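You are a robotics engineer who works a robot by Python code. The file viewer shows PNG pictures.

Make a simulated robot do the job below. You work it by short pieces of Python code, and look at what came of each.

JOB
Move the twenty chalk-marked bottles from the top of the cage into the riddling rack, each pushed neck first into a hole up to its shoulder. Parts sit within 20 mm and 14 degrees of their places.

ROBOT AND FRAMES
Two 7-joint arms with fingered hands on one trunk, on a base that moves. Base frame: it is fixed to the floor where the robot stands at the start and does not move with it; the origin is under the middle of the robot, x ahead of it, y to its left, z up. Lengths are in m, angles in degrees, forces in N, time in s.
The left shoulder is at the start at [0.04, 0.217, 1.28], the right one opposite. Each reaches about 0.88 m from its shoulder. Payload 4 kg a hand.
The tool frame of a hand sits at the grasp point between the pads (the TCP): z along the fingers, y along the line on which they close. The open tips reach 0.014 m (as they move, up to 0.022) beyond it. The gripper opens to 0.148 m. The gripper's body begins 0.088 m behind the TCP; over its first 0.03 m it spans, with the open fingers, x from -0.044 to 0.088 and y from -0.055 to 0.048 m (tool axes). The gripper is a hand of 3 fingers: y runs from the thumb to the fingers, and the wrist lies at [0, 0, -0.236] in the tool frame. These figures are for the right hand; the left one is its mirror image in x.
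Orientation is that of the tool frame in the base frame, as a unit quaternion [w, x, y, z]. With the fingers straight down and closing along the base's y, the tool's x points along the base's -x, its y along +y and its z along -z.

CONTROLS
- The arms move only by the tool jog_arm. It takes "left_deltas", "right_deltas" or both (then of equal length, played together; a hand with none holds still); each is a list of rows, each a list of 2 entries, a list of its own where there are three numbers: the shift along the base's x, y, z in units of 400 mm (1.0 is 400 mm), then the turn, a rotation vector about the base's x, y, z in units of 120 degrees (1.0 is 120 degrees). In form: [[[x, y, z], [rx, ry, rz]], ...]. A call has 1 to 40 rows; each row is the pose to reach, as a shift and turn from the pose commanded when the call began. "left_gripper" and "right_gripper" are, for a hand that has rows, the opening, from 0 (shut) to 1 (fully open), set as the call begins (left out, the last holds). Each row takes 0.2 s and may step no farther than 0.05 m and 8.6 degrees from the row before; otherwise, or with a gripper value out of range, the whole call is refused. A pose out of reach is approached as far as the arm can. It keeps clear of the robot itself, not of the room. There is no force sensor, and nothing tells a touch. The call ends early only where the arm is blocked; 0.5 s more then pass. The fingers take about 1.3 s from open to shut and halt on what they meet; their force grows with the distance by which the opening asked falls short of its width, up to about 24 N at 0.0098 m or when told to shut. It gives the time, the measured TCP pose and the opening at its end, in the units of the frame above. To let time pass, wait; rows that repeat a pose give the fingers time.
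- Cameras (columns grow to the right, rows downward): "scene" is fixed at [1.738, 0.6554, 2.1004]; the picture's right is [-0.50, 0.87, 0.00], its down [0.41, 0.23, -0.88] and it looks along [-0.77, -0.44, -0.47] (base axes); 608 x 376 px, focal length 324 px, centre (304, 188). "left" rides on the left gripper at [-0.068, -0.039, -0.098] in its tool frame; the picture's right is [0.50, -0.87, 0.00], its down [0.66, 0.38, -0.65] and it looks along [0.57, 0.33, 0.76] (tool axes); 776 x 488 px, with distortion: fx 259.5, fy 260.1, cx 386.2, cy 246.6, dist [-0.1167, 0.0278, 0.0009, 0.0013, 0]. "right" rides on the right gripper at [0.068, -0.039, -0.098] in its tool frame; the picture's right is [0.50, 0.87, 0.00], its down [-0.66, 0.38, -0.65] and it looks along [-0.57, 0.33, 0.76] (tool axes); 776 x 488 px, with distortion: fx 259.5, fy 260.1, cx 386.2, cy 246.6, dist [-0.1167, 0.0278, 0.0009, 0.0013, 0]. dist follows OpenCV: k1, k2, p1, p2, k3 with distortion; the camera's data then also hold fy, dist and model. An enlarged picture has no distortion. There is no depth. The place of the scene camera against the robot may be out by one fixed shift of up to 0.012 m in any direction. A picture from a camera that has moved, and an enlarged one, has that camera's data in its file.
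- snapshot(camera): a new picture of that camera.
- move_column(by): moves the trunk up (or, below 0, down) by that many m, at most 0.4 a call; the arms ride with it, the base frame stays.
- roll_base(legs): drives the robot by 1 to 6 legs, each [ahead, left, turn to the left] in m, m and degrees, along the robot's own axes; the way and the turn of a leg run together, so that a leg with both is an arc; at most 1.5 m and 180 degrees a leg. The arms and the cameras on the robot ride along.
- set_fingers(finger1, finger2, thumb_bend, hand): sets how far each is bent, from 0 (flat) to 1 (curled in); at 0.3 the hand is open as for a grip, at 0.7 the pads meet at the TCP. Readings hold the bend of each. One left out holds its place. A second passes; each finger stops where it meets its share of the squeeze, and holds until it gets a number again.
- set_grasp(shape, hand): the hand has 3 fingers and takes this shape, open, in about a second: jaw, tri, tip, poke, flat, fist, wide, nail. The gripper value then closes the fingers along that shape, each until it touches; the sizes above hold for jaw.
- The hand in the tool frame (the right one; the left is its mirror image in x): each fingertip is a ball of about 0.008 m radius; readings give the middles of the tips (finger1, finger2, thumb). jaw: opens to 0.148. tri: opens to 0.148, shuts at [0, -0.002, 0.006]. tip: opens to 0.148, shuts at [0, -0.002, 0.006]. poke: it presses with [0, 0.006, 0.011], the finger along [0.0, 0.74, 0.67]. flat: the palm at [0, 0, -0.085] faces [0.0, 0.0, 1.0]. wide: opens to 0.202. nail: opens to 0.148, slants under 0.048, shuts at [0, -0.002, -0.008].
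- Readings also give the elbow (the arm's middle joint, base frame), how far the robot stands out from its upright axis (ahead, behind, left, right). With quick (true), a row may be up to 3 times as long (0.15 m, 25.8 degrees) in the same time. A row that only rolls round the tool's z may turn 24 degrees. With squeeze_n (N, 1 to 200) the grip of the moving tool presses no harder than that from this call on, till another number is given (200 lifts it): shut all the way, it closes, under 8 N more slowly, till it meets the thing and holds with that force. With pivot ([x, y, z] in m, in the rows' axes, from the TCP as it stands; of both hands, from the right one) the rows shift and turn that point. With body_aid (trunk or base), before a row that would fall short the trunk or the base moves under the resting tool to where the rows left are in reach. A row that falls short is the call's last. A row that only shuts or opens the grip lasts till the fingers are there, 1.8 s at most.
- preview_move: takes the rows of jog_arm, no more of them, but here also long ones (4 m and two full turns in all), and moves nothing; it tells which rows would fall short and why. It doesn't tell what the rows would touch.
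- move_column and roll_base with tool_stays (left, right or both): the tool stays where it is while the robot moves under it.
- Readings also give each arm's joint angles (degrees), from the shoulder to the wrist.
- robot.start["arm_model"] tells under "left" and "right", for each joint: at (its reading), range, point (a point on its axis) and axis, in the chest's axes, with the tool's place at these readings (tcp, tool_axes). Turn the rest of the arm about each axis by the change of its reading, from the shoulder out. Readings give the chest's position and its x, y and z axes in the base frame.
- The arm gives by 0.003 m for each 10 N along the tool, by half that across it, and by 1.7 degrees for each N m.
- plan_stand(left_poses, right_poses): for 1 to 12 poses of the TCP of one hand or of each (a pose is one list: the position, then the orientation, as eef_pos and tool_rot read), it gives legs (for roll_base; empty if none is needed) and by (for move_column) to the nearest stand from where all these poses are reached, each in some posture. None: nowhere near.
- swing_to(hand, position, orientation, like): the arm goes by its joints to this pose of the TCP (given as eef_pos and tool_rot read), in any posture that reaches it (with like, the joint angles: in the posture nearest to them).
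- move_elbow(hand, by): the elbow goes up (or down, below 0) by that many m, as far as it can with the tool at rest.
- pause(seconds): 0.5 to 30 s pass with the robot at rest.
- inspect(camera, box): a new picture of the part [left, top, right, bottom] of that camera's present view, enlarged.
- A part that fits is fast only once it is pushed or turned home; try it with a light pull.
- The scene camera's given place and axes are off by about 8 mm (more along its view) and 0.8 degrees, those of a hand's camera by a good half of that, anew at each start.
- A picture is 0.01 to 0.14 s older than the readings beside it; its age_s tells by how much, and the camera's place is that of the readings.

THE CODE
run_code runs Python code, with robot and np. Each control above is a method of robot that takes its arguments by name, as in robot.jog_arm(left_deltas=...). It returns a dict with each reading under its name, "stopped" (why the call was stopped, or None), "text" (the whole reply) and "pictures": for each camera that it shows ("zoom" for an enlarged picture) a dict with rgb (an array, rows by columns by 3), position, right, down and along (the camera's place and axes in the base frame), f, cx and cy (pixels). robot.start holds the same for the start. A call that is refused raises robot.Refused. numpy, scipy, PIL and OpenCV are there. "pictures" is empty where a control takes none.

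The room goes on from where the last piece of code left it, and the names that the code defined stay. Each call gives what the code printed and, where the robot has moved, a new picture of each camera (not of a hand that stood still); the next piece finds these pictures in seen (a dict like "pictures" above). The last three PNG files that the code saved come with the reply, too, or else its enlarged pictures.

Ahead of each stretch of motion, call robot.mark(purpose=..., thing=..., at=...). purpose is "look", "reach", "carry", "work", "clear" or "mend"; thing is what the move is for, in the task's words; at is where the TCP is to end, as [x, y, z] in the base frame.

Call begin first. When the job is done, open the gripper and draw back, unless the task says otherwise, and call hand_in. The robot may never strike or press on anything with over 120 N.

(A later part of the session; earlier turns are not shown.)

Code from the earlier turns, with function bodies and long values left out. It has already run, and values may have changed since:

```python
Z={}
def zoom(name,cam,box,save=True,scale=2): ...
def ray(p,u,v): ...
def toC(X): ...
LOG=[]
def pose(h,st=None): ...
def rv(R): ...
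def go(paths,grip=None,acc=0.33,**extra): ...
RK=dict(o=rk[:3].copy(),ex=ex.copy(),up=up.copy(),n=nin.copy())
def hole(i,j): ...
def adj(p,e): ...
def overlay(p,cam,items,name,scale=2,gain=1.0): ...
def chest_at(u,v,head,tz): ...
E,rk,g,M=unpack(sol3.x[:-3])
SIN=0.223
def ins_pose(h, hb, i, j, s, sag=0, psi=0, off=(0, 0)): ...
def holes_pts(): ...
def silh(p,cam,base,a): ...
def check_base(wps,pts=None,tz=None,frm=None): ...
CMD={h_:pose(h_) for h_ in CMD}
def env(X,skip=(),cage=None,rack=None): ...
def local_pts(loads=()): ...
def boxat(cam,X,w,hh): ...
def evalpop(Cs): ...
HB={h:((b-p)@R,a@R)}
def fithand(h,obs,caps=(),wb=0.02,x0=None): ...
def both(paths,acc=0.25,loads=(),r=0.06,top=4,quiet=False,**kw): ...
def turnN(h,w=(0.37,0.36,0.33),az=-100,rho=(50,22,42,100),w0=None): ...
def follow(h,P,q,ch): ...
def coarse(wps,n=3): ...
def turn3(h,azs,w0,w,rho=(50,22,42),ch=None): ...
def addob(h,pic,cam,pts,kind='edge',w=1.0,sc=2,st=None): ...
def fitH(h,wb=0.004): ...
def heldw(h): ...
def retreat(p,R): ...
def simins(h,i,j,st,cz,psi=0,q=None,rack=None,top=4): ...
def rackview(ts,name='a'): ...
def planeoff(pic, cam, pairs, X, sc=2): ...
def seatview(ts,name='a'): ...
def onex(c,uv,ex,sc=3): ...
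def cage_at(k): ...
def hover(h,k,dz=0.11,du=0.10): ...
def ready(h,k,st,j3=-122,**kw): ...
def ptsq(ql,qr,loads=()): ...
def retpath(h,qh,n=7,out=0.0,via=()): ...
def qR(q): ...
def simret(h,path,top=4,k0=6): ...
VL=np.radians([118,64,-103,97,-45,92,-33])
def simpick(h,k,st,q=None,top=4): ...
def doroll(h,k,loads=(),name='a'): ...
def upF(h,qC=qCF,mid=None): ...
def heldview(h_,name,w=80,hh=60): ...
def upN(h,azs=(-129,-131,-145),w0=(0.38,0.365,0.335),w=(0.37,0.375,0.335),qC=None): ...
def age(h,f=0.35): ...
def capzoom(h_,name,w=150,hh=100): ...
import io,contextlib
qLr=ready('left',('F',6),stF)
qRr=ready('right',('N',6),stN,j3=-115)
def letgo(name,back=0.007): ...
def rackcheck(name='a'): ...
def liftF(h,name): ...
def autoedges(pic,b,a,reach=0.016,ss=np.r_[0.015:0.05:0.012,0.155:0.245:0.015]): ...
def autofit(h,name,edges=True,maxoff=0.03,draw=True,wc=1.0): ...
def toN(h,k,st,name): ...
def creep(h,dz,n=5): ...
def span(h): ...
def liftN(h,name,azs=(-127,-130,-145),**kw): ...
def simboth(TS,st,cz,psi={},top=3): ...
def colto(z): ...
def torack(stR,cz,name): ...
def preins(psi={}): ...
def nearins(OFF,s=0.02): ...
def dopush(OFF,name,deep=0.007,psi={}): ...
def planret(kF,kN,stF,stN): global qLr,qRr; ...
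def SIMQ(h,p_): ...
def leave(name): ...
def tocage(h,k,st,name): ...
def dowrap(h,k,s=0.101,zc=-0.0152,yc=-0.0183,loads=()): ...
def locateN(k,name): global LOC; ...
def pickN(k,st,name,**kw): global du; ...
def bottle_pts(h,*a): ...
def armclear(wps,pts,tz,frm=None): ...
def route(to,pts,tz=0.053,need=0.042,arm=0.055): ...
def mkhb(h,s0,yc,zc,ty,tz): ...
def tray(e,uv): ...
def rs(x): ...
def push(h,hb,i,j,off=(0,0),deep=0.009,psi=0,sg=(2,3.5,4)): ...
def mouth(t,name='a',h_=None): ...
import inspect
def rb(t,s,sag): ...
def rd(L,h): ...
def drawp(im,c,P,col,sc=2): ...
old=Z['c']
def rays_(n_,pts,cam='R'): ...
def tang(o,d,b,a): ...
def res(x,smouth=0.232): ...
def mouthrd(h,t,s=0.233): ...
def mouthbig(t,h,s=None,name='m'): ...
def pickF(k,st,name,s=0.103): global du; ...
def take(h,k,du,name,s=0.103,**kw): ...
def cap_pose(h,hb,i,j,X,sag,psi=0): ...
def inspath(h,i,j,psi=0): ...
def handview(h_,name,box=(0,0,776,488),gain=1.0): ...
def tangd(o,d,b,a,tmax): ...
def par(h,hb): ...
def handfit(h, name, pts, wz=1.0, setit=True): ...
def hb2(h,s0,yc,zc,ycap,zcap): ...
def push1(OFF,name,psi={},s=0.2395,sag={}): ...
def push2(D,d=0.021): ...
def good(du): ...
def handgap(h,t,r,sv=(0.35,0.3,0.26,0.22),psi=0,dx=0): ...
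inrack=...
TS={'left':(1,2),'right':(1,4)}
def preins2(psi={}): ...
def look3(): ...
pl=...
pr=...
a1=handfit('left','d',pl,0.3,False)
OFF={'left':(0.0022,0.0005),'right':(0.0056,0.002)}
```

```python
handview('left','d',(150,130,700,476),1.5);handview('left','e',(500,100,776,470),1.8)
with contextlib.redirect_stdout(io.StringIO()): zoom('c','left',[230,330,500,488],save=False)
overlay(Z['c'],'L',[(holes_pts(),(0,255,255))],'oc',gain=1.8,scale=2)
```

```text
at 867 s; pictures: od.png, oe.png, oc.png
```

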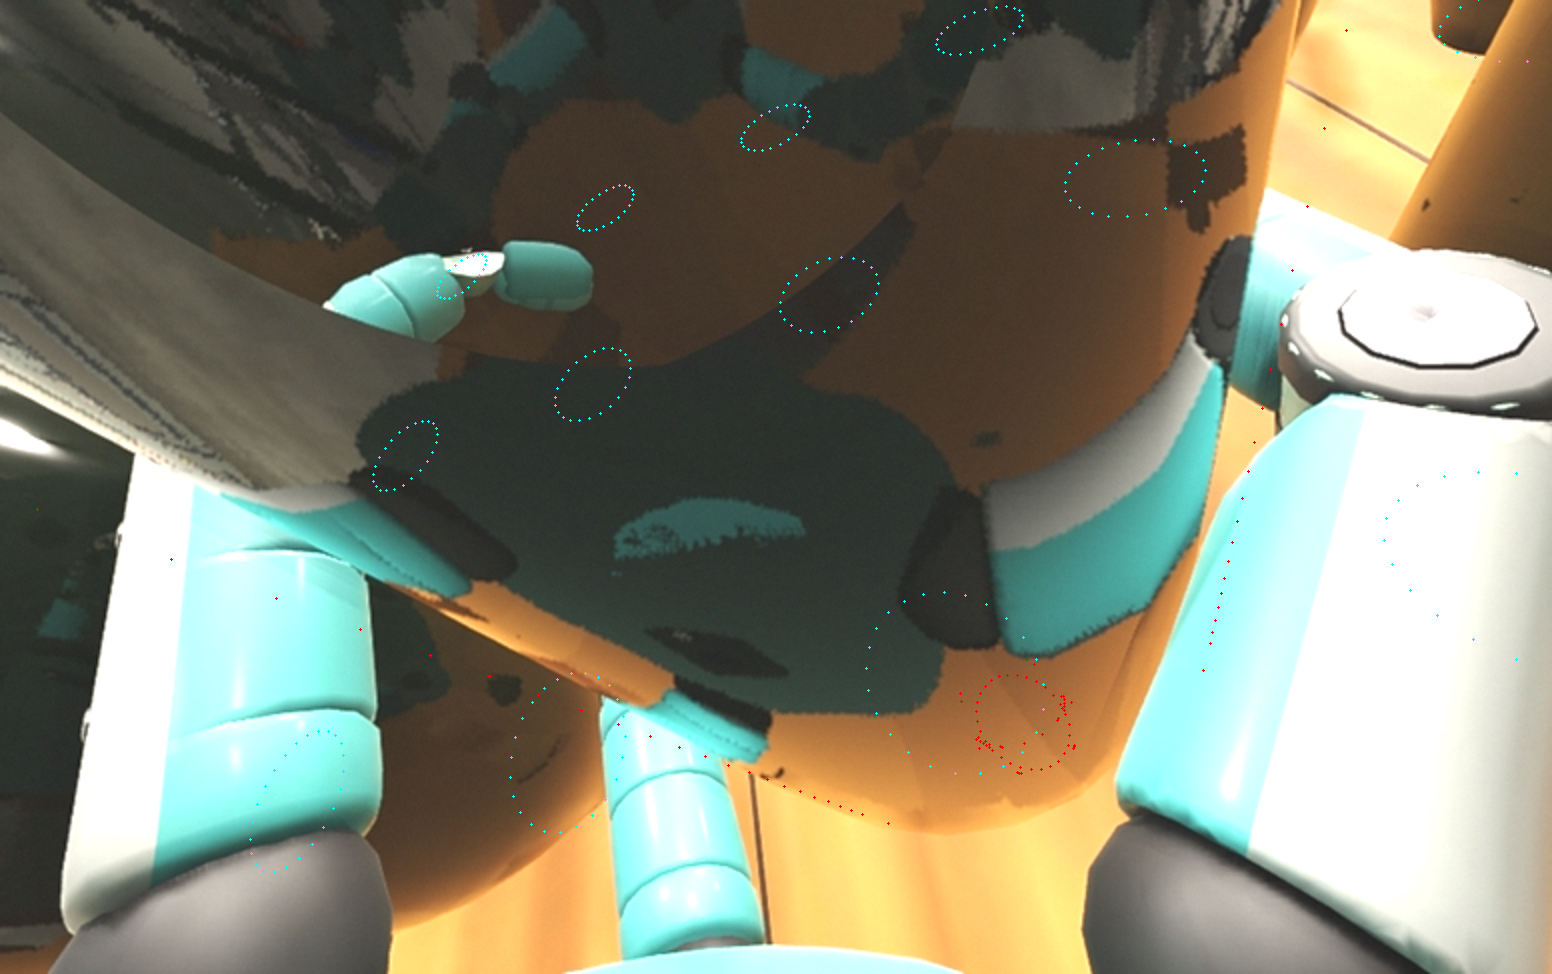

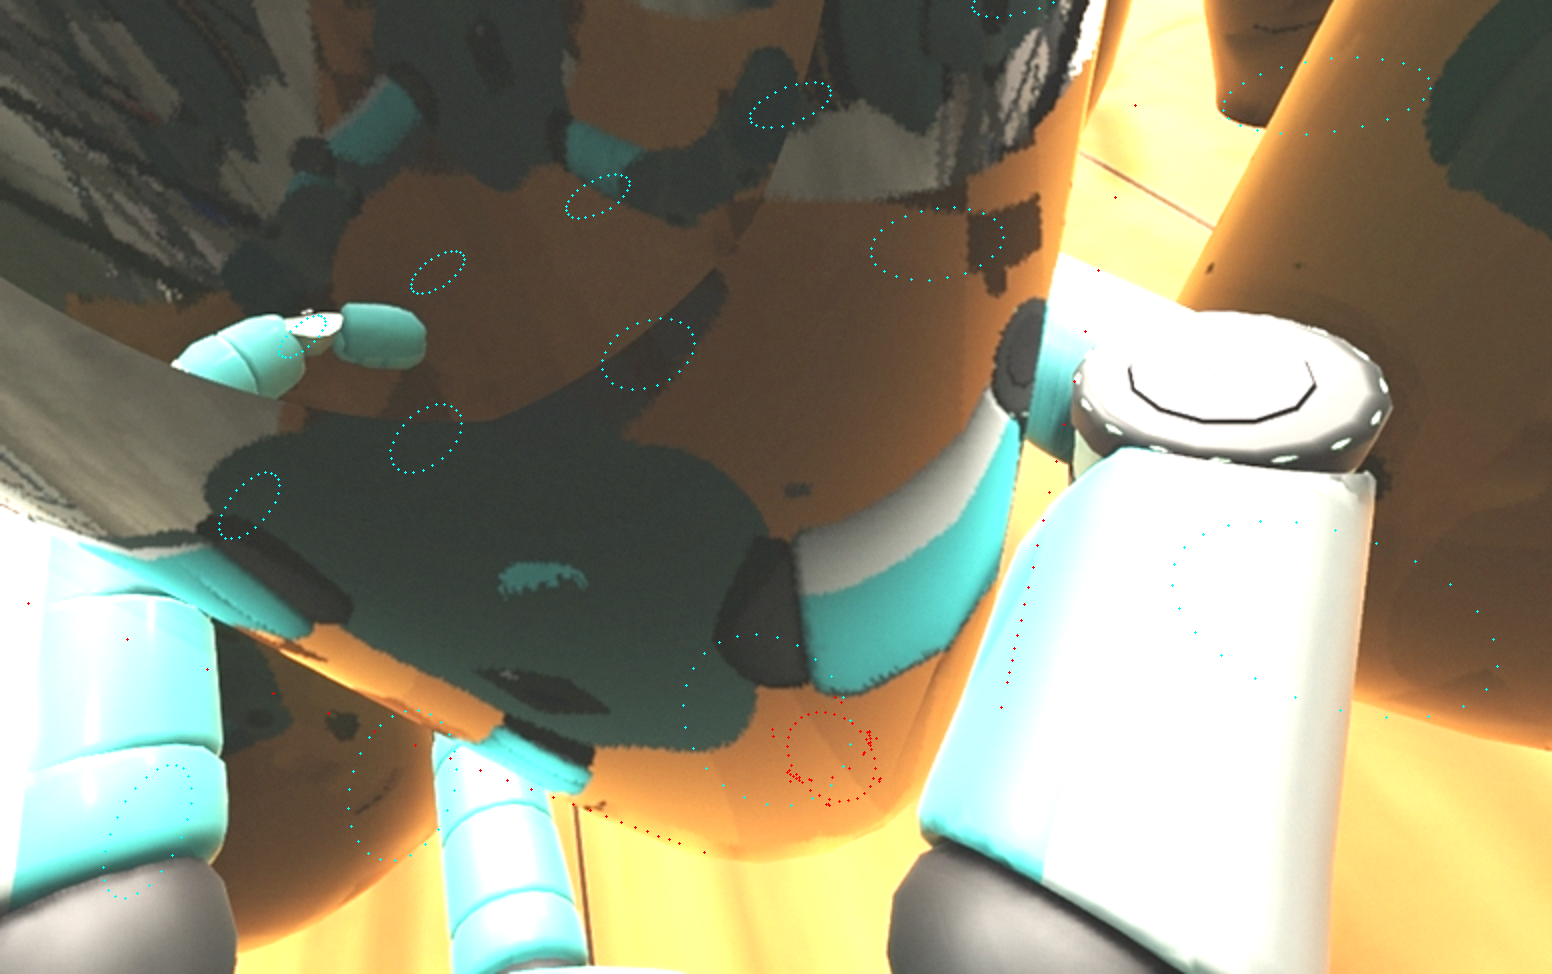

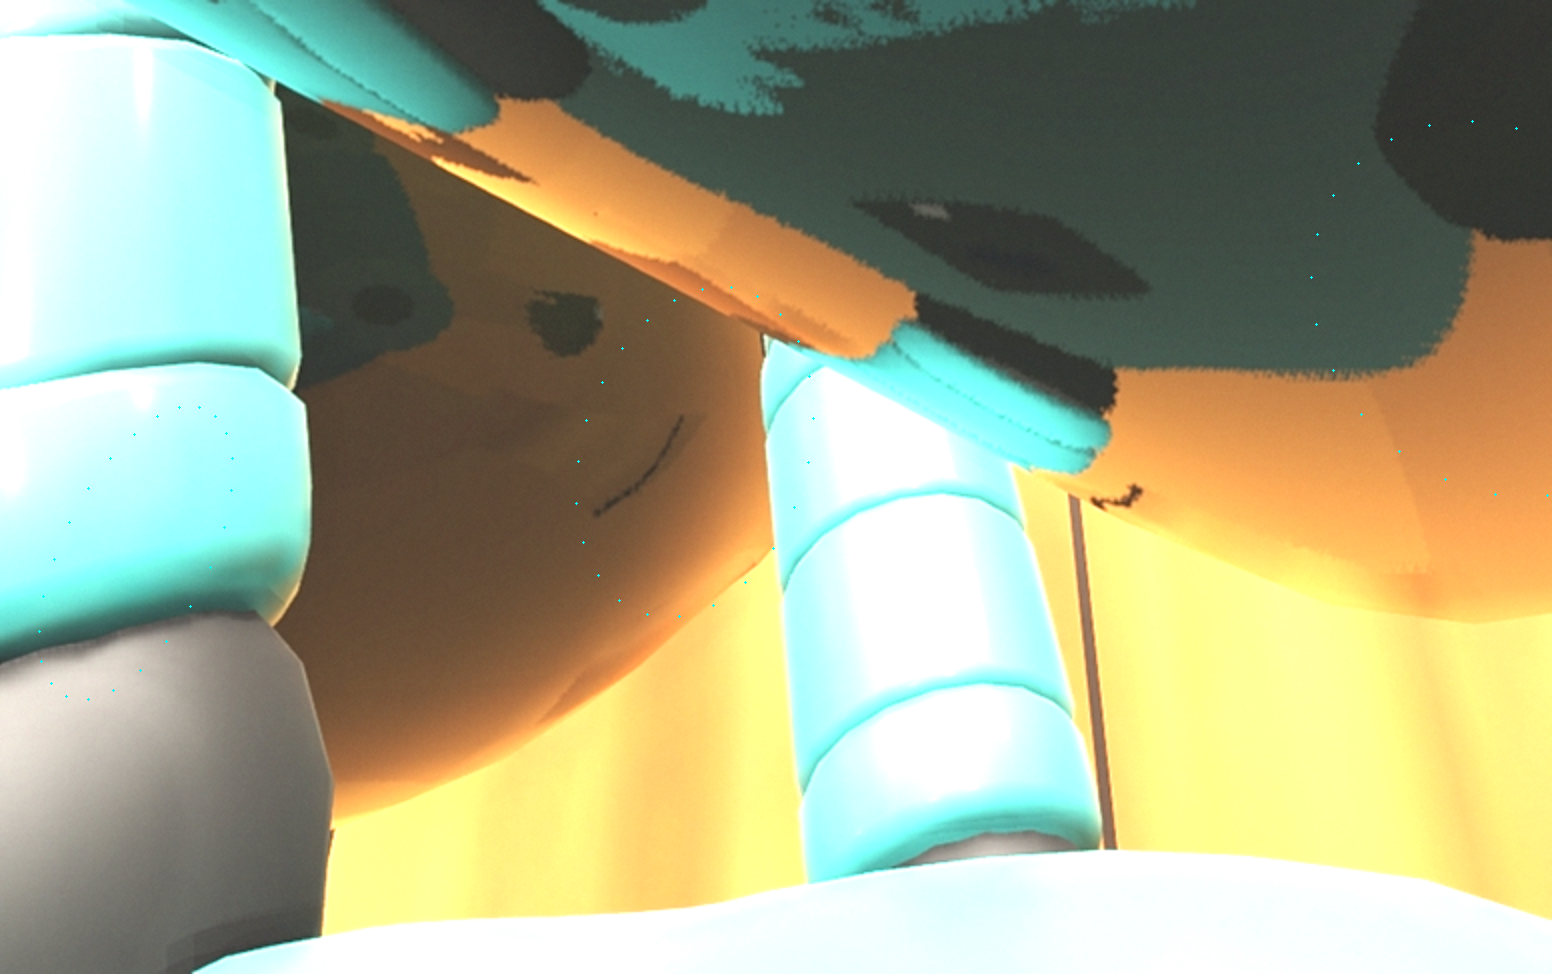

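```python
pl=[(0,385),(135,455),(365,572),(480,633),(603,697),(725,757),(800,793),(890,827),(945,834),(1020,825),(1080,797),(1115,755),(1190,580),(1210,470),(1226,385),(1265,195),(1284,80)]
hbo=HB['left'];a1=handfit('left','d',pl,0.01,False)
def onboard(pic,cam,pts,sc=2,dn=0):
    c=adj(pic,E[cam]);o=[]
    for u,v in pts:
        o_,d=ray(c,u/sc,v/sc);X=hole(1,2)+dn*RK['n'];Y=o_+d*((X-o_)@RK['n'])/(d@RK['n'])-X;o.append([Y@RK['ex'],Y@RK['up']])
    return np.round(1000*np.array(o),1).tolist()
print('groove before',onboard(Z['b'],'L',[(460,673),(524,970)]),'hole before',onboard(Z['b'],'L',[(820,656),(850,657),(900,638),(932,600)]),'rim11',onboard(Z['b'],'L',[(240,590),(230,665)]))
print('groove now',onboard(Z['c'],'L',[(1075,497),(1111,846)]),onboard(Z['d'],'L',[(1288,82),(1430,160)]))
print('rim23 now',np.array(onboard(Z['e'],'L',[(1218,100),(1235,122),(1265,128)]))-[125,160])
for hb_ in(hbo,a1):
    HB['left']=hb_;mouthrd('left',(1,2))
HB['left']=hbo
```

```text
left was [ 0.1002 -0.0158 -0.0278  1.0143  5.5306] cap [ 0.2157 -0.012  -0.007 ] 
  now [ 0.1005 -0.0139 -0.0261  3.477   4.298 ] cap [ 0.2155 -0.0008 -0.0099] res [-0.2 -0.1 -0.1  0.2  0.5  0.3 -0.3 -0.5 -0.1  0.7  0.8 -1.5  0.5  0.1 -0.   0.1 -0.3  0.1 -0.   0. ]
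groove before [[-59.7, -17.2], [-59.8, -55.3]] hole before [[-0.8, -20.5], [3.5, -21.0], [11.7, -19.4], [18.5, -15.0]] rim11 [[-98.9, -0.4], [-102.9, -11.9]]
groove now [[-60.6, -15.4], [-60.6, -50.2]] [[188.8, 178.4], [190.0, 118.0]]
rim23 now [[108.7  17.9]
 [103.    2.8]
 [105.3  -5.8]]
step vs mouth mm [ 9.8  2.  -1.5] axis [1.43 2.03]
step vs mouth mm [ 2.2  0.9 -1.5] axis [-1.02  0.8 ]
at 867 s; pictures: none, as the robot has not moved
```

```python
def unl(h,tgt,bias=(0,0,0)):
    # go() works from the reading; under load the command differs from it, so shift the aim by that difference
    p,R=pose(h);pc,Rc=CMD[h];pc=pc+Rc@np.array(bias);return p+tgt[0]-pc,tgt[1]@Rc.T@R
HB['left']=a1;bias=(0.0014,0.0026,0.0003)
pc,Rc=CMD['left'];mid=unl('left',(pc+Rc@np.array(bias)-0.012*RK['n'],Rc),bias)
tg=unl('left',ins_pose('left',a1,1,2,0.2395,sag=2.5,off=(0.002,0.002)),bias)
p,R=pose('left');print(np.round(1000*np.array([(tg[0]-p)@RK[k_] for k_ in('ex','up','n')]),1),np.degrees(rv(tg[1]@R.T))@R)
robot.mark(purpose='mend',thing='bottle 13 into the rack',at=[float(x) for x in ins_pose('left',a1,1,2,SIN)[0]])
pR,RR=pose('right')
r=go({'left':[(*mid,0.1,0.004),(*tg,0.08)],'right':[(pR-0.006*RK['n'],RR,0.06)]},acc=0.15)
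mouthrd('left',(1,2));handview('left','d',(150,130,700,476),1.3)
with contextlib.redirect_stdout(io.StringIO()): zoom('a','scene',boxat('scene',heldw('left')[0]+0.05*heldw('left')[1],50,34),save=False)
overlay(Z['a'],'S',[(silh(Z['a'],'S',*heldw('left')),(255,0,0))],'oa',gain=1.3,scale=2)
```

```text
[  2.3   2.1 -20.3] [-0.2134 -0.697  -2.137 ]
left C [-0.5127  0.9263  0.8643] err(tool) mm [0.5 2.7 1. ] deg [-0.12  0.01 -0.01] w 0.0755 q [72.8, 14.5, -94.0, 66.9, 70.9, 102.4, 9.6] elb [-0.7102  0.6171  0.741 ] t 869.1
right C [-0.2306  0.9368  0.8611] err(tool) mm [-0.5 -1.   1.7] deg [ 0.34 -0.48  0.36] w 0.0769 q [71.0, 25.5, -91.2, 62.2, 63.1, 102.5, 20.6] elb [-0.0852  0.6025  0.7384] t 869.1
step vs mouth mm [ 1.9  2.4 -7.3] axis [-0.    2.48]
at 871 s; pictures: scene, left, od.png, oa.png
```

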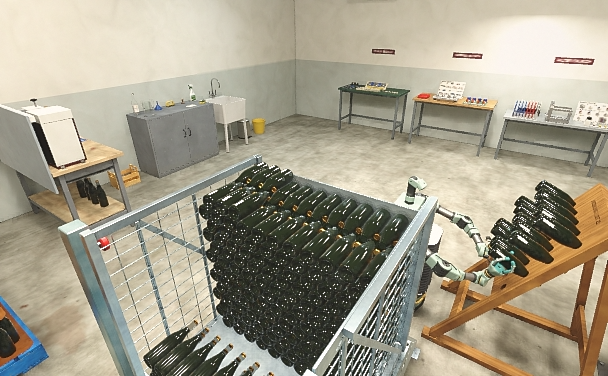

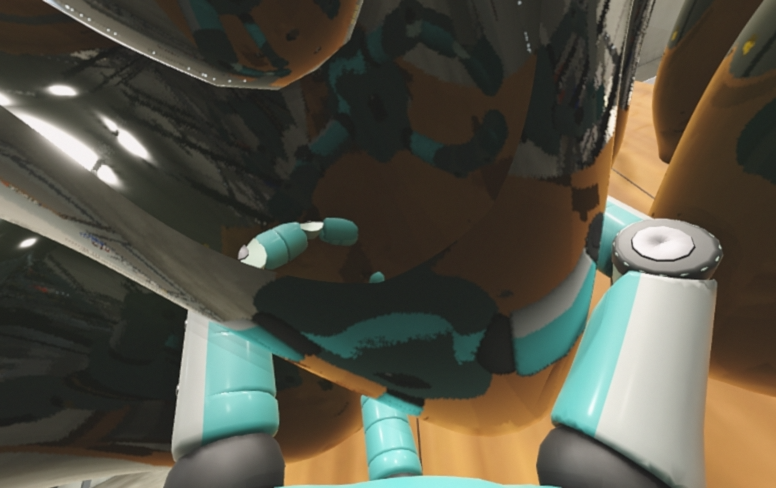

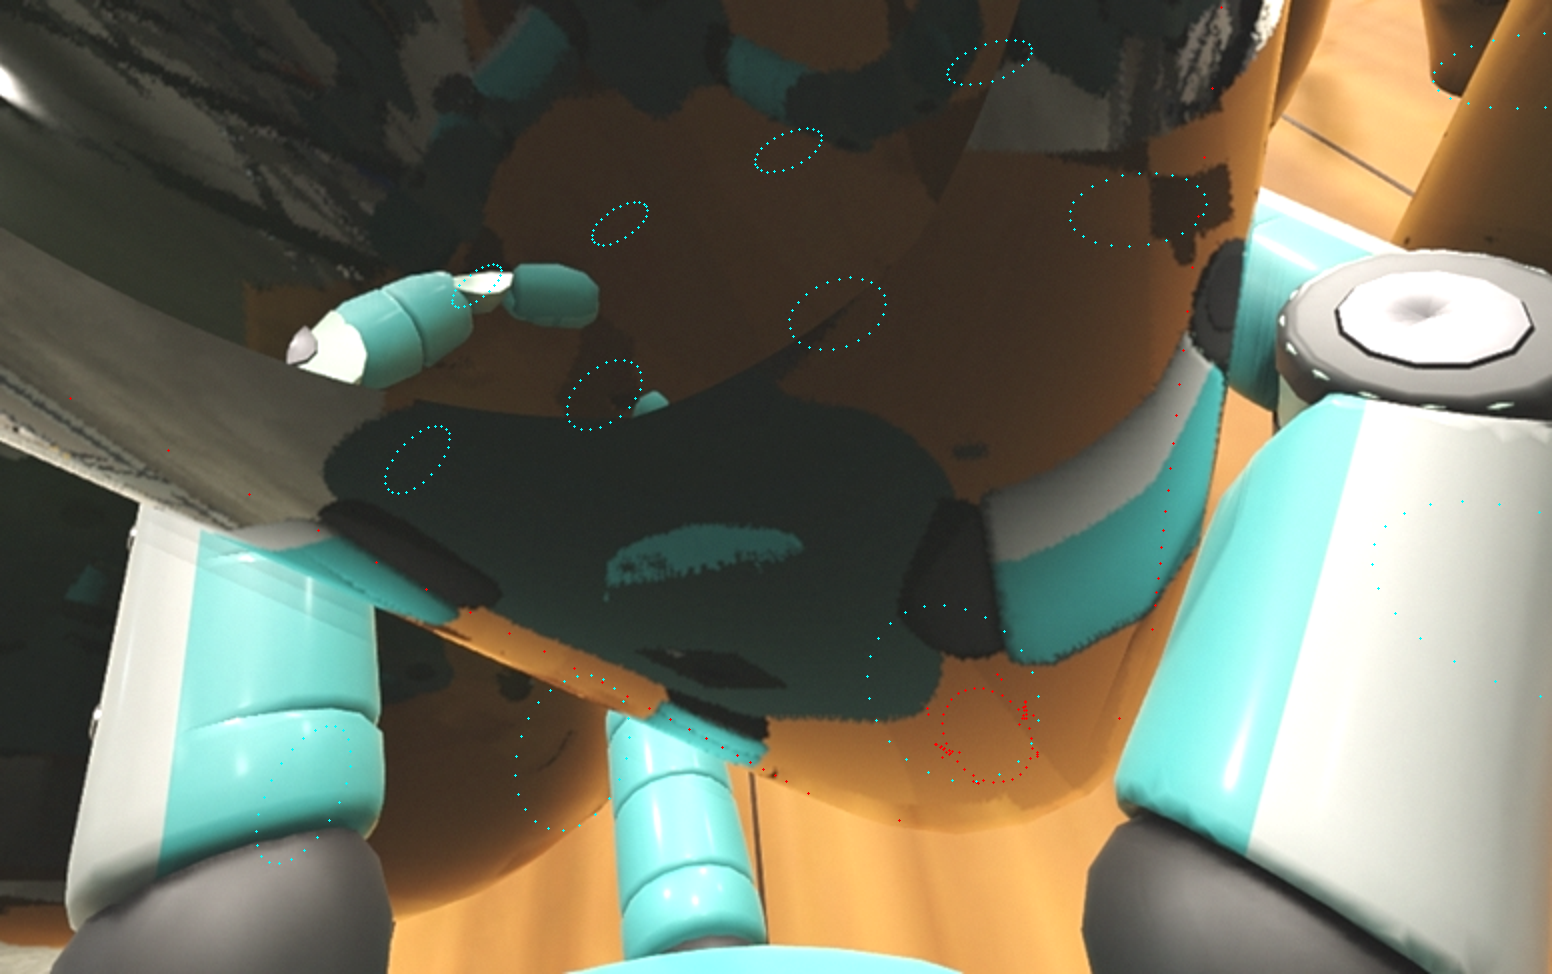

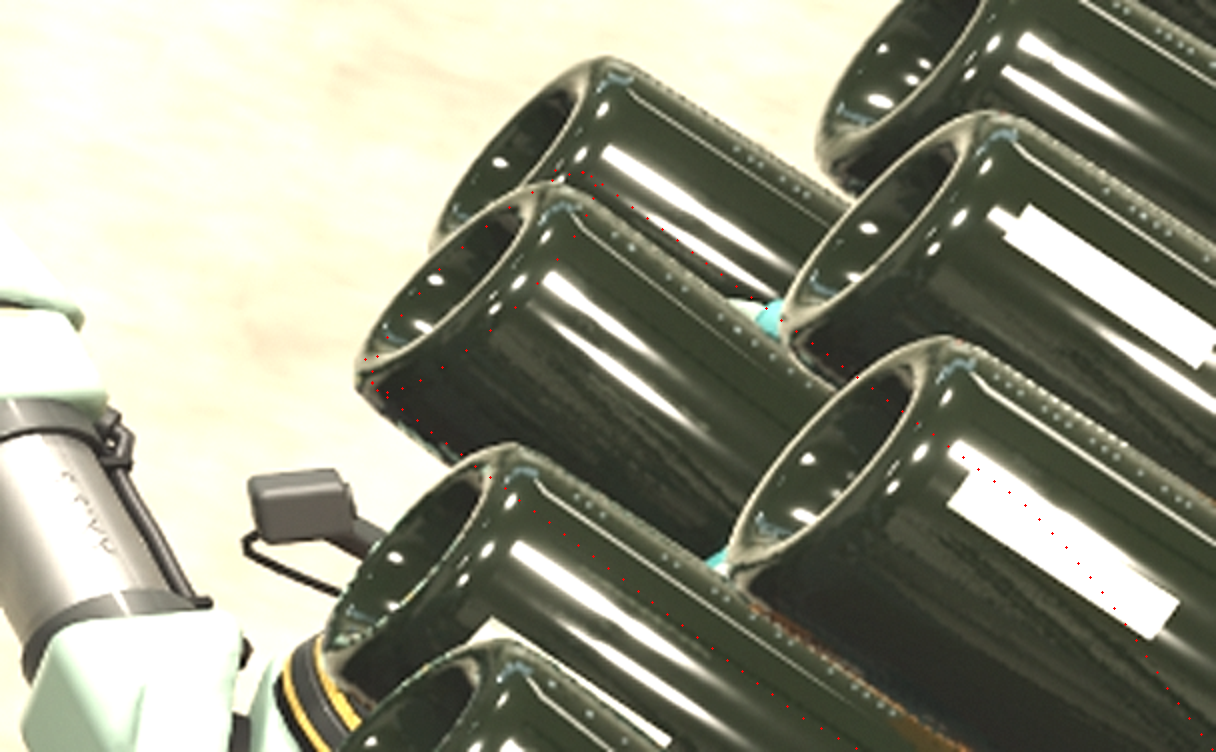

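```python
def camR(pic): return np.stack([pic['right'],pic['down'],pic['along']],1)
L855=[L for L in LOG if abs(L['clock']-855.3)<0.06][0]
MOUNT={}
for h_,n_ in(('left','b'),):
    p,R=pose(h_,L855);MOUNT[h_]=((np.array(Z[n_]['position'])-p)@R,R.T@camR(Z[n_]))
p,R=pose('left');print(MOUNT['left'][0],(np.array(Z['d']['position'])-p)@R);print(MOUNT['left'][1].round(4));print((R.T@camR(Z['d'])).round(4))
p,R=pose('right',[L for L in LOG if abs(L['clock']-608.0)<0.05][0]);MOUNT['right']=((np.array(old['position'])-p)@R,R.T@camR(old));print(MOUNT['right'])
def picpose(h,pic):
    U,_,Vt=np.linalg.svd(camR(pic)@MOUNT[h][1].T);R=U@Vt;return np.array(pic['position'])-R@MOUNT[h][0],R
src=inspect.getsource(handfit).replace("p,R=pose(h);c=adj","p,R=picpose(h,Z[name]);c=adj");exec(src)
pl=[(0,440),(138,500),(375,606),(480,652),(610,711),(730,760),(800,794),(890,826),(950,833),(1020,822),(1085,792),(1115,755),(1190,570),(1210,470),(1225,385),(1260,190),(1278,70)]
a2=handfit('left','d',pl,0.01,False)
print('groove now',onboard(Z['d'],'L',[(750,772),(766,942),(1283,117),(1414,194)]))
print('rim24',np.array(onboard(Z['d'],'L',[(1431,70),(1440,88),(1460,97)]))-[250,160])
def steprel(h,pic,hb,t,s=0.233):
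    p,R=picpose(h,pic);a=R@hb[1];X=p+R@hb[0]+a*s-hole(*t);return np.round(1000*np.array([X@RK['ex'],X@RK['up'],X@RK['n']]),1),np.round(np.degrees([a@RK['ex'],a@RK['up']]),2)
print(steprel('left',Z['d'],a2,(1,2)))
```

```text
[-0.0672 -0.0385 -0.0975] [-0.0678 -0.0397 -0.0969]
[[ 0.4969  0.6578  0.566 ]
 [-0.8677  0.3775  0.3233]
 [-0.001  -0.6518  0.7584]]
[[ 0.5008  0.6551  0.5657]
 [-0.8656  0.3781  0.3282]
 [ 0.0012 -0.654   0.7564]]
(array([ 0.069 , -0.0382, -0.0965]), array([[ 0.4998, -0.6561, -0.5654],
       [ 0.8662,  0.3784,  0.3264],
       [-0.0002, -0.6528,  0.7574]]))
left was [ 0.1005 -0.0139 -0.0261  3.4609  4.2781] cap [ 0.2155 -0.0008 -0.0099] 
  now [ 0.1011 -0.015  -0.0288  2.5511  5.3952] cap [ 0.2147 -0.0054 -0.0086] res [-0.  -0.1  0.   0.   0.3 -0.5  0.3 -0.2  0.2  0.3  0.7 -1.4  0.3  0.4  0.2 -0.  -0.4  0.3  0.  -0. ]
groove now [[-61.4, -13.9], [-60.9, -50.2], [189.5, 181.9], [190.4, 121.9]]
rim24 [[-15.4  18.1]
 [-20.6   6.9]
 [-20.6  -1.1]]
(array([ 5.2,  2.3, -8.8]), array([0.65, 3.47]))
at 871 s; pictures: none, as the robot has not moved
```

```python
th=np.radians(40.85);c30,s30=np.cos(np.radians(30)),0.5
MOUNT['left']=(np.array([-0.0679,-0.0392,-0.0976]),np.array([[0.5,-c30,0],[np.cos(th)*c30,np.cos(th)*s30,-np.sin(th)],[np.sin(th)*c30,np.sin(th)*s30,np.cos(th)]]).T)
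MOUNT['right']=(np.array([0.0679,-0.0392,-0.0976]),np.array([[0.5,c30,0],[-np.cos(th)*c30,np.cos(th)*s30,-np.sin(th)],[-np.sin(th)*c30,np.sin(th)*s30,np.cos(th)]]).T)
HB['left']=handfit('left','d',pl,0.01,False)
p,R=pose('left');r=go({'left':[(p-0.0027*RK['ex']+0.0003*RK['up'],R,0.05)]},acc=0.15)
handview('left','d',(150,130,700,476),1.3)
pp,Rp=picpose('left',Z['d']);overlay(Z['d'],'L',[(silh(Z['d'],'L',pp+Rp@HB['left'][0],Rp@HB['left'][1]),(255,0,0)),(holes_pts(),(0,255,255))],'od',gain=1.3,scale=2)
print(steprel('left',Z['d'],HB['left'],(1,2)))
```

```text
left was [ 0.1005 -0.0139 -0.0261  3.4609  4.2781] cap [ 0.2155 -0.0008 -0.0099] 
  now [ 0.101  -0.0153 -0.0291  2.8     5.3031] cap [ 0.2148 -0.0048 -0.0092] res [-0.  -0.1  0.   0.   0.3 -0.5  0.3 -0.2  0.1  0.2  0.7 -1.4  0.4  0.5  0.2 -0.1 -0.5  0.2  0.  -0. ]
left C [-0.5144  0.9265  0.8647] err(tool) mm [0.6 1.7 1.2] deg [-0.19 -0.07 -0.03] w 0.076 q [72.8, 14.7, -93.9, 67.0, 70.8, 102.3, 9.8] elb [-0.7122  0.6151  0.7441] t 875.8
(array([ 3.3,  3.4, -7.4]), array([0.79, 3.57]))
at 877 s; pictures: scene, od.png
```

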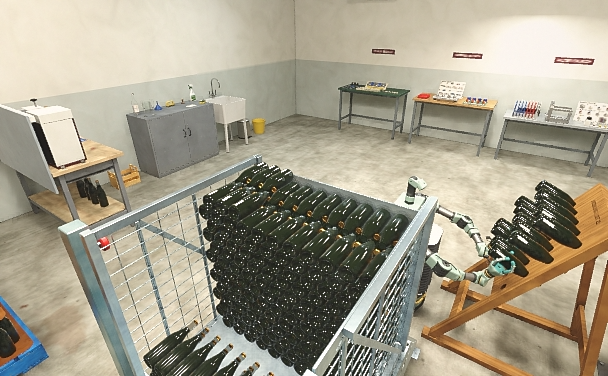

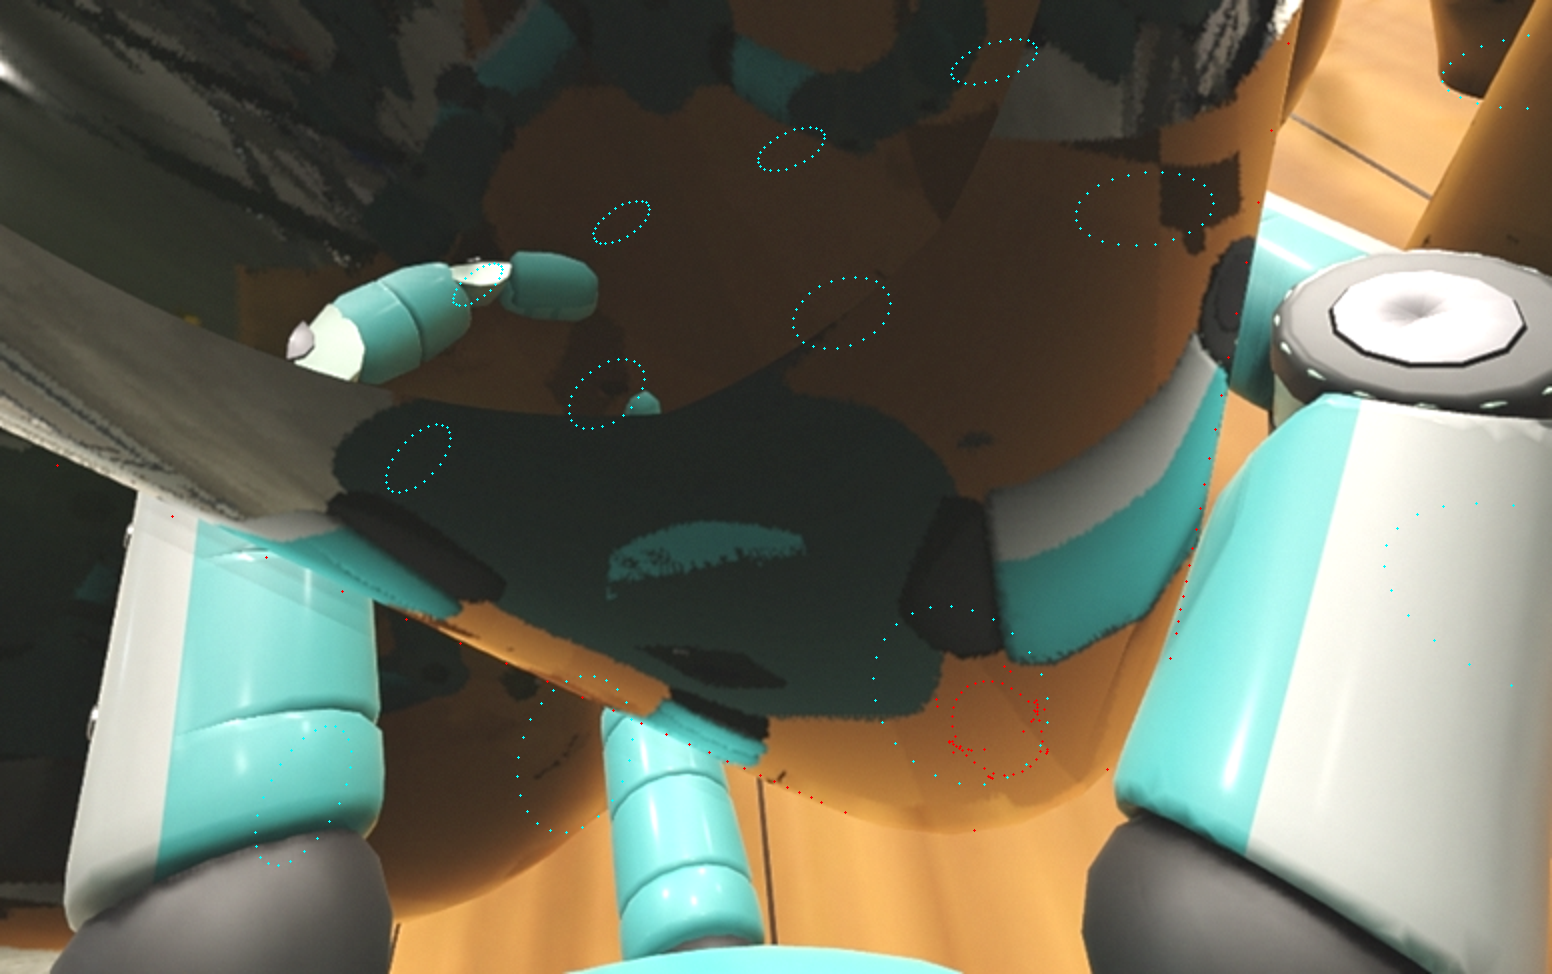

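```python
pl=[(0,428),(138,490),(372,597),(480,647),(605,706),(725,757),(800,793),(890,825),(955,833),(1025,820),(1088,790),(1116,755),(1196,560),(1215,470),(1232,385),(1268,192),(1288,70)]
a2=handfit('left','d',pl,0.01,False)
print('groove now',onboard(Z['d'],'L',[(759,779),(774,942),(1293,117),(1427,197)]))
print('rim24',np.array(onboard(Z['d'],'L',[(1441,70),(1450,89),(1480,98)]))-[250,160])
print(steprel('left',Z['d'],a2,(1,2)))
for L in LOG[-5:]: print(L['clock'],L['left_fingertips'],L['left_bend'])
```

```text
left was [ 0.101  -0.0153 -0.0291  2.7848  5.2743] cap [ 0.2148 -0.0048 -0.0092] 
  now [ 0.1015 -0.0156 -0.029   3.0182  5.243 ] cap [ 0.2143 -0.0043 -0.0094] res [-0.1 -0.1 -0.1  0.   0.4 -0.2  0.3 -0.4  0.2  0.1  0.6 -1.4  0.5  0.5  0.3 -0.2 -0.6  0.2 -0.   0. ]
groove now [[-60.2, -15.2], [-60.1, -49.5], [189.8, 181.1], [190.0, 120.1]]
rim24 [[-15.4  17.7]
 [-21.    6.1]
 [-19.5  -3.5]]
(array([ 3.2,  3.2, -7.8]), array([0.58, 3.51]))
855.3 [[-0.0159, 0.0213, 0.0009], [0.0173, 0.024, -0.0004], [0.0009, -0.0633, 0.0043]] [0.63, 0.62, 0.43]
858.7 [[-0.0159, 0.0213, 0.0009], [0.0156, 0.0247, -0.0001], [0.0009, -0.0633, 0.0043]] [0.63, 0.62, 0.43]
860.1 [[-0.0208, 0.0192, 0.0012], [0.0097, 0.0257, -0.0015], [0.0, -0.0626, 0.0035]] [0.61, 0.65, 0.43]
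869.1 [[-0.0162, 0.0204, -0.0001], [0.0115, 0.0249, -0.0013], [0.0, -0.0626, 0.0035]] [0.63, 0.64, 0.42]
875.8 [[-0.0179, 0.0191, 0.0008], [0.0105, 0.0262, -0.0017], [-0.0001, -0.0612, 0.0039]] [0.62, 0.65, 0.42]
at 877 s; pictures: none, as the robot has not moved
```

```python
HB['left']=a2;push2({'left':(0,-0.0002)},d=0.02)
```

```text
left C [-0.5139  0.943   0.8567] err(tool) mm [-1.2  1.1  2.7] deg [-0.23  0.   -0.21] w 0.0751 q [72.6, 11.9, -94.6, 59.4, 71.1, 101.7, 15.1] elb [-0.6954  0.6181  0.7386] t 881.4
cap vs hole mm (right, up, in) [ 4.9  8.4 93.6] axis deg [0.6 3.4]
[-0.4125, 0.2683, 0.8507] [-0.4112, 0.2696, 0.8506]
at 883 s; pictures: scene, left, oa.png
```

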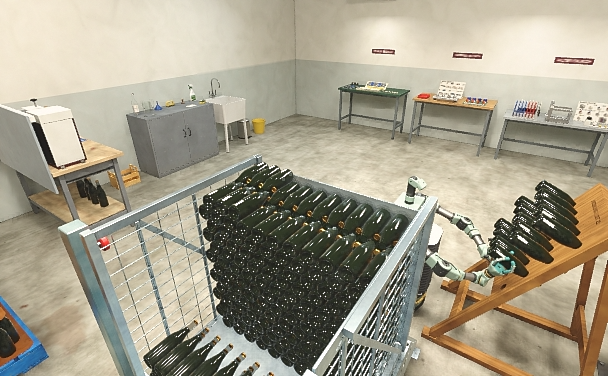

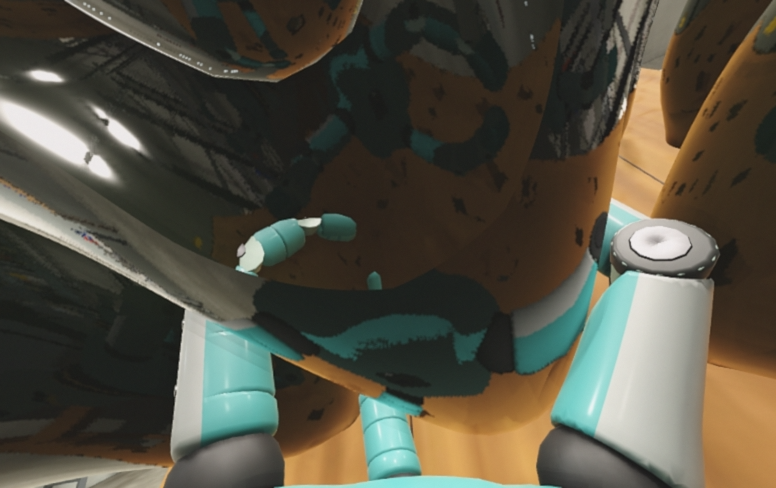

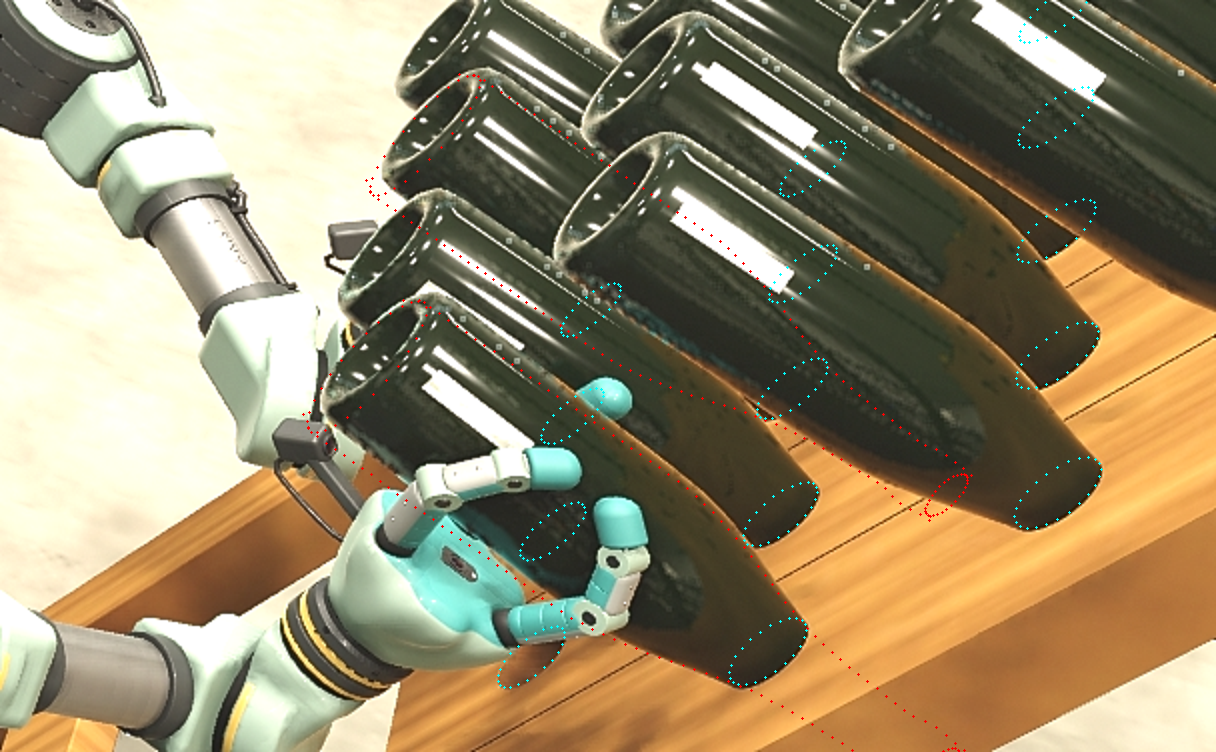

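```python
inrack|=set(TS.values())
stF=(-0.04,-0.175,-47);stN=(-0.042,-0.165,-6)
print(planret(('F',2),('N',2),stF,stN))
for st in((-0.04,-0.175,-44),(-0.045,-0.175,-50),(-0.055,-0.175,-52)): simpick('left',('F',2),st,q=ready('left',('F',2),st))
for st in((-0.042,-0.175,0),(-0.042,-0.175,-10),(-0.042,-0.14,-15)): simpick('right',('N',2),st,q=ready('right',('N',2),st,j3=-115,dz=0.09))
```

```text
[ 142.   38. -124.   58.  -92.  122.  -69.] [ 150.   25. -113.   97.  -96.  134.   94.]
{'deg': [136, 40, -110, 58, -107, 130, -70], 'err': 0.0, 'margin': (33.7, 6, 26), 'dq': 8, 'n': 27, 'elb': [-0.86, 0.48, 1.06], 'clear': [('arm-r11', (0.041, 8, 9)), ('hand-r11', (0.042, 8, 33)), ('hand-r20', (0.062, 22, 34)), ('hand-r21', (0.092, 24, 20))]}
{'deg': [150, 25, -113, 97, -96, 134, 94], 'err': 0.0001, 'margin': (20.3, 1, 29), 'dq': 5, 'n': 30, 'elb': [-0.09, 0.46, 1.14], 'clear': [('hand-r14', (0.026, 8, 33)), ('arm-r14', (0.029, 8, 9)), ('hand-r13', (0.062, 10, 33)), ('arm-r13', (0.064, 10, 9))]}
{'deg': [136, 40, -110, 58, -106, 130, -70], 'err': 0.0001, 'margin': (33.8, 6, 41), 'dq': 12, 'n': 42, 'elb': [-0.86, 0.48, 1.06], 'clear': [('hand-r13', (0.014, 3, 21)), ('hand-r11', (0.017, 4, 10)), ('arm-r11', (0.041, 21, 9))]}
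{'deg': [150, 25, -113, 97, -96, 134, 94], 'err': 0.0001, 'margin': (20.3, 1, 41), 'dq': 14, 'n': 42, 'elb': [-0.09, 0.46, 1.14], 'clear': [('hand-r13', (0.02, 3, 20)), ('arm-board', (0.052, 0, 9)), ('hand-board', (0.053, 0, 33))]}
{'arm-other': (0.159, 0, 9), 'hand-other': (0.117, 0, 20)}
(-0.04, -0.175, -47) margins [36, 64, 23, 42, 44, 36, 86] end [129, 64, -121, 73, -119, 124, -81] [('gate', 0.028), ('stack', 0.102), ('body', 0.156), ('N2', 0.161)]
(-0.042, -0.165, -6) margins [27, 34, 36, 33, 63, 36, 32] end [117, 12, -95, 102, -96, 103, 140] [('body', 0.075), ('railR', 0.104), ('N1', 0.107), ('N0', 0.11)]
True
(-0.04, -0.175, -44) margins [35, 57, 16, 36, 55, 44, 87] end [130, 58, -128, 70, -109, 116, -79] [('gate', 0.032), ('stack', 0.106), ('body', 0.141), ('F1', 0.162)]
(-0.045, -0.175, -50) margins [29, 67, 14, 45, 46, 37, 86] end [137, 67, -130, 74, -118, 123, -81] [('gate', 0.028), ('stack', 0.102), ('N2', 0.155), ('body', 0.162)]
(-0.055, -0.175, -52) margins [27, 69, 14, 43, 42, 35, 83] end [138, 70, -130, 72, -122, 125, -84] [('gate', 0.027), ('stack', 0.102), ('N2', 0.15), ('F1', 0.162)]
(-0.042, -0.175, 0) margins [25, 39, 36, 28, 63, 32, 27] end [116, 17, -94, 106, -98, 105, 145] [('body', 0.087), ('N1', 0.093), ('railR', 0.094), ('N0', 0.097)]
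(-0.042, -0.175, -10) margins [26, 28, 35, 36, 68, 40, 34] end [119, 6, -98, 98, -91, 99, 138] [('body', 0.06), ('railR', 0.116), ('N1', 0.125), ('N0', 0.126)]
(-0.042, -0.14, -15) margins [28, 28, 35, 39, 65, 40, 40] end [118, 6, -96, 97, -94, 101, 132] [('body', 0.061), ('railR', 0.121), ('N1', 0.123), ('N0', 0.129)]
at 883 s; pictures: none, as the robot has not moved
```

```python
def leave(name,back=0.007,out=0.003):
    if letgo(name,back):
        r=go({'left':retpath('left',qLr,n=4,out=out,via=[VL]),'right':retpath('right',qRr,out=0.003)},acc=0.3)
    rackcheck()
leave('bottles 13 and 14',back=0.002,out=0.002)
```

```text
left C [-0.5141  0.9402  0.8536] err(tool) mm [0.  1.4 0.6] deg [ 0.29 -0.12 -0.23] w 0.121 q [72.3, 12.1, -94.6, 59.8, 70.4, 101.7, 15.0] elb [-0.6959  0.6152  0.7398] t 884.4
right C [-0.2302  0.9338  0.8578] err(tool) mm [-1.4 -0.6 -0.7] deg [0.33 0.44 0.12] w 0.1188 q [70.4, 25.0, -90.7, 61.2, 61.6, 103.7, 20.2] elb [-0.0895  0.5999  0.7389] t 884.4
left C [-0.7784  0.7703  0.9684] err(tool) mm [-1.7 -0.6  0.2] deg [-0.21 -0.06 -0.31] w 0.1307 q [136.7, 39.7, -111.2, 56.9, -105.8, 130.6, -71.3] elb [-0.8601  0.4839  1.0599] t 896.2
right C [-0.2577  0.6141  0.9499] err(tool) mm [-1.9  0.3  1.5] deg [ 0.35  0.39 -0.06] w 0.1312 q [150.7, 24.7, -114.0, 96.8, -94.9, 133.1, 94.2] elb [-0.0865  0.4583  1.1447] t 896.2
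at 896 s; pictures: scene, right, left, oa.png
```

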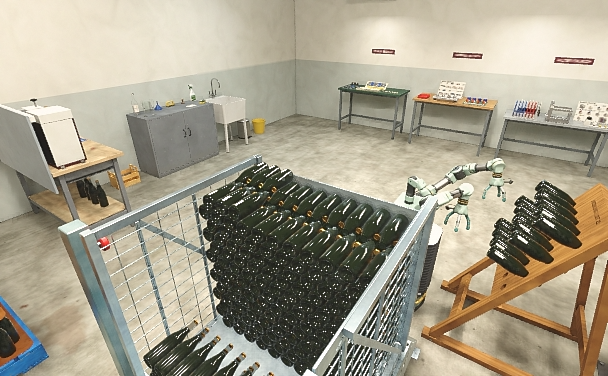

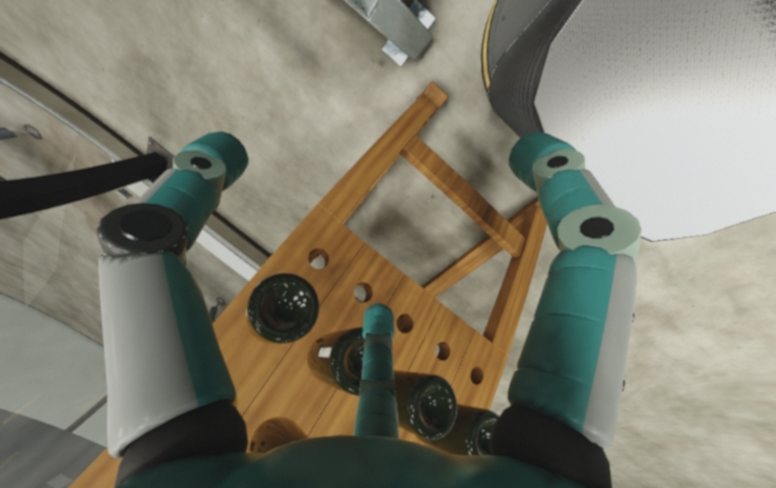

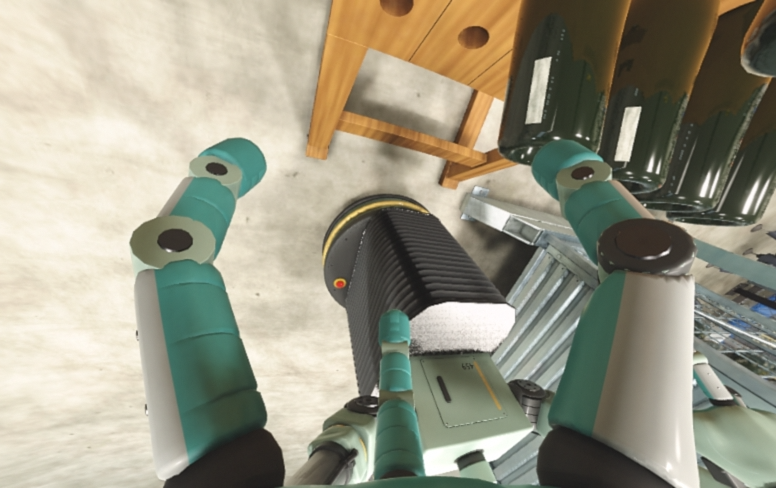

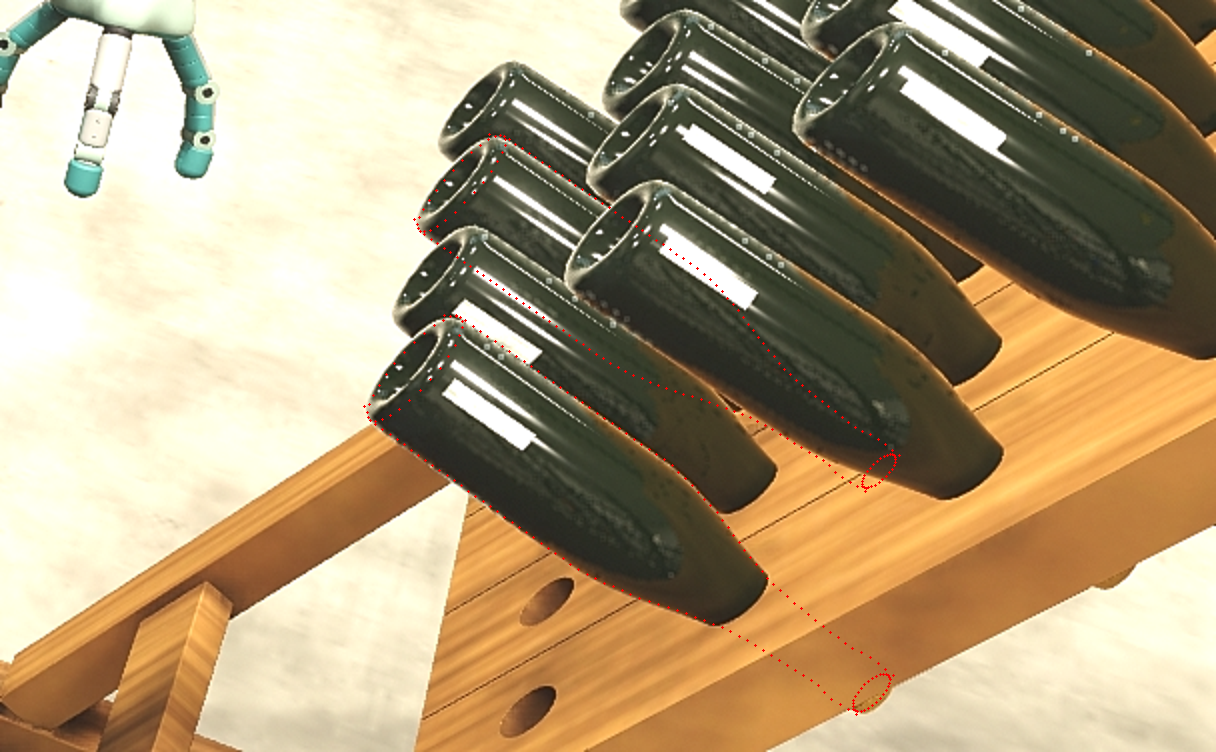

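```python
stF=(-0.04,-0.175,-46)
w=route(stF,local_pts());print(w,armclear(w,local_pts(),0.053))
```

```text
[(np.float64(-0.3999999999999999), np.float64(0.20000000000000007), np.float64(8.618478516173823)), (-0.04, -0.175, -46)] 0.032098356021118685
at 896 s; pictures: none, as the robot has not moved
```

```python
check_base(w,tz=0.053);check_base([stF],tz=0.053,frm=(-0.0401,-0.175,-46))
ch=chest_at(*stF,0.053);Lp=local_pts();X=ch[0]+Lp[:,:3]@ch[1].T
for n_,d_ in env(X).items():
    d_=d_-Lp[:,3]
    if d_.min()<0.08: print(n_,d_.min().round(3),d_.argmin(),len(Lp),toC(X[d_.argmin()]),Lp[d_.argmin(),3])
```

```text
base path [('column-gate', (0.029, 23)), ('gate', (0.032, 23)), ('outR', (0.049, 23)), ('railL', (0.067, 14)), ('lowN', (0.082, 23))]
base path [('column-gate', (0.029, 11)), ('gate', (0.032, 0)), ('outR', (0.049, 11)), ('lowN', (0.082, 11)), ('railR', (0.091, 0))]
gate 0.032 0 92 [ 0.1426 -0.0516  1.334 ] 0.07
at 896 s; pictures: none, as the robot has not moved
```

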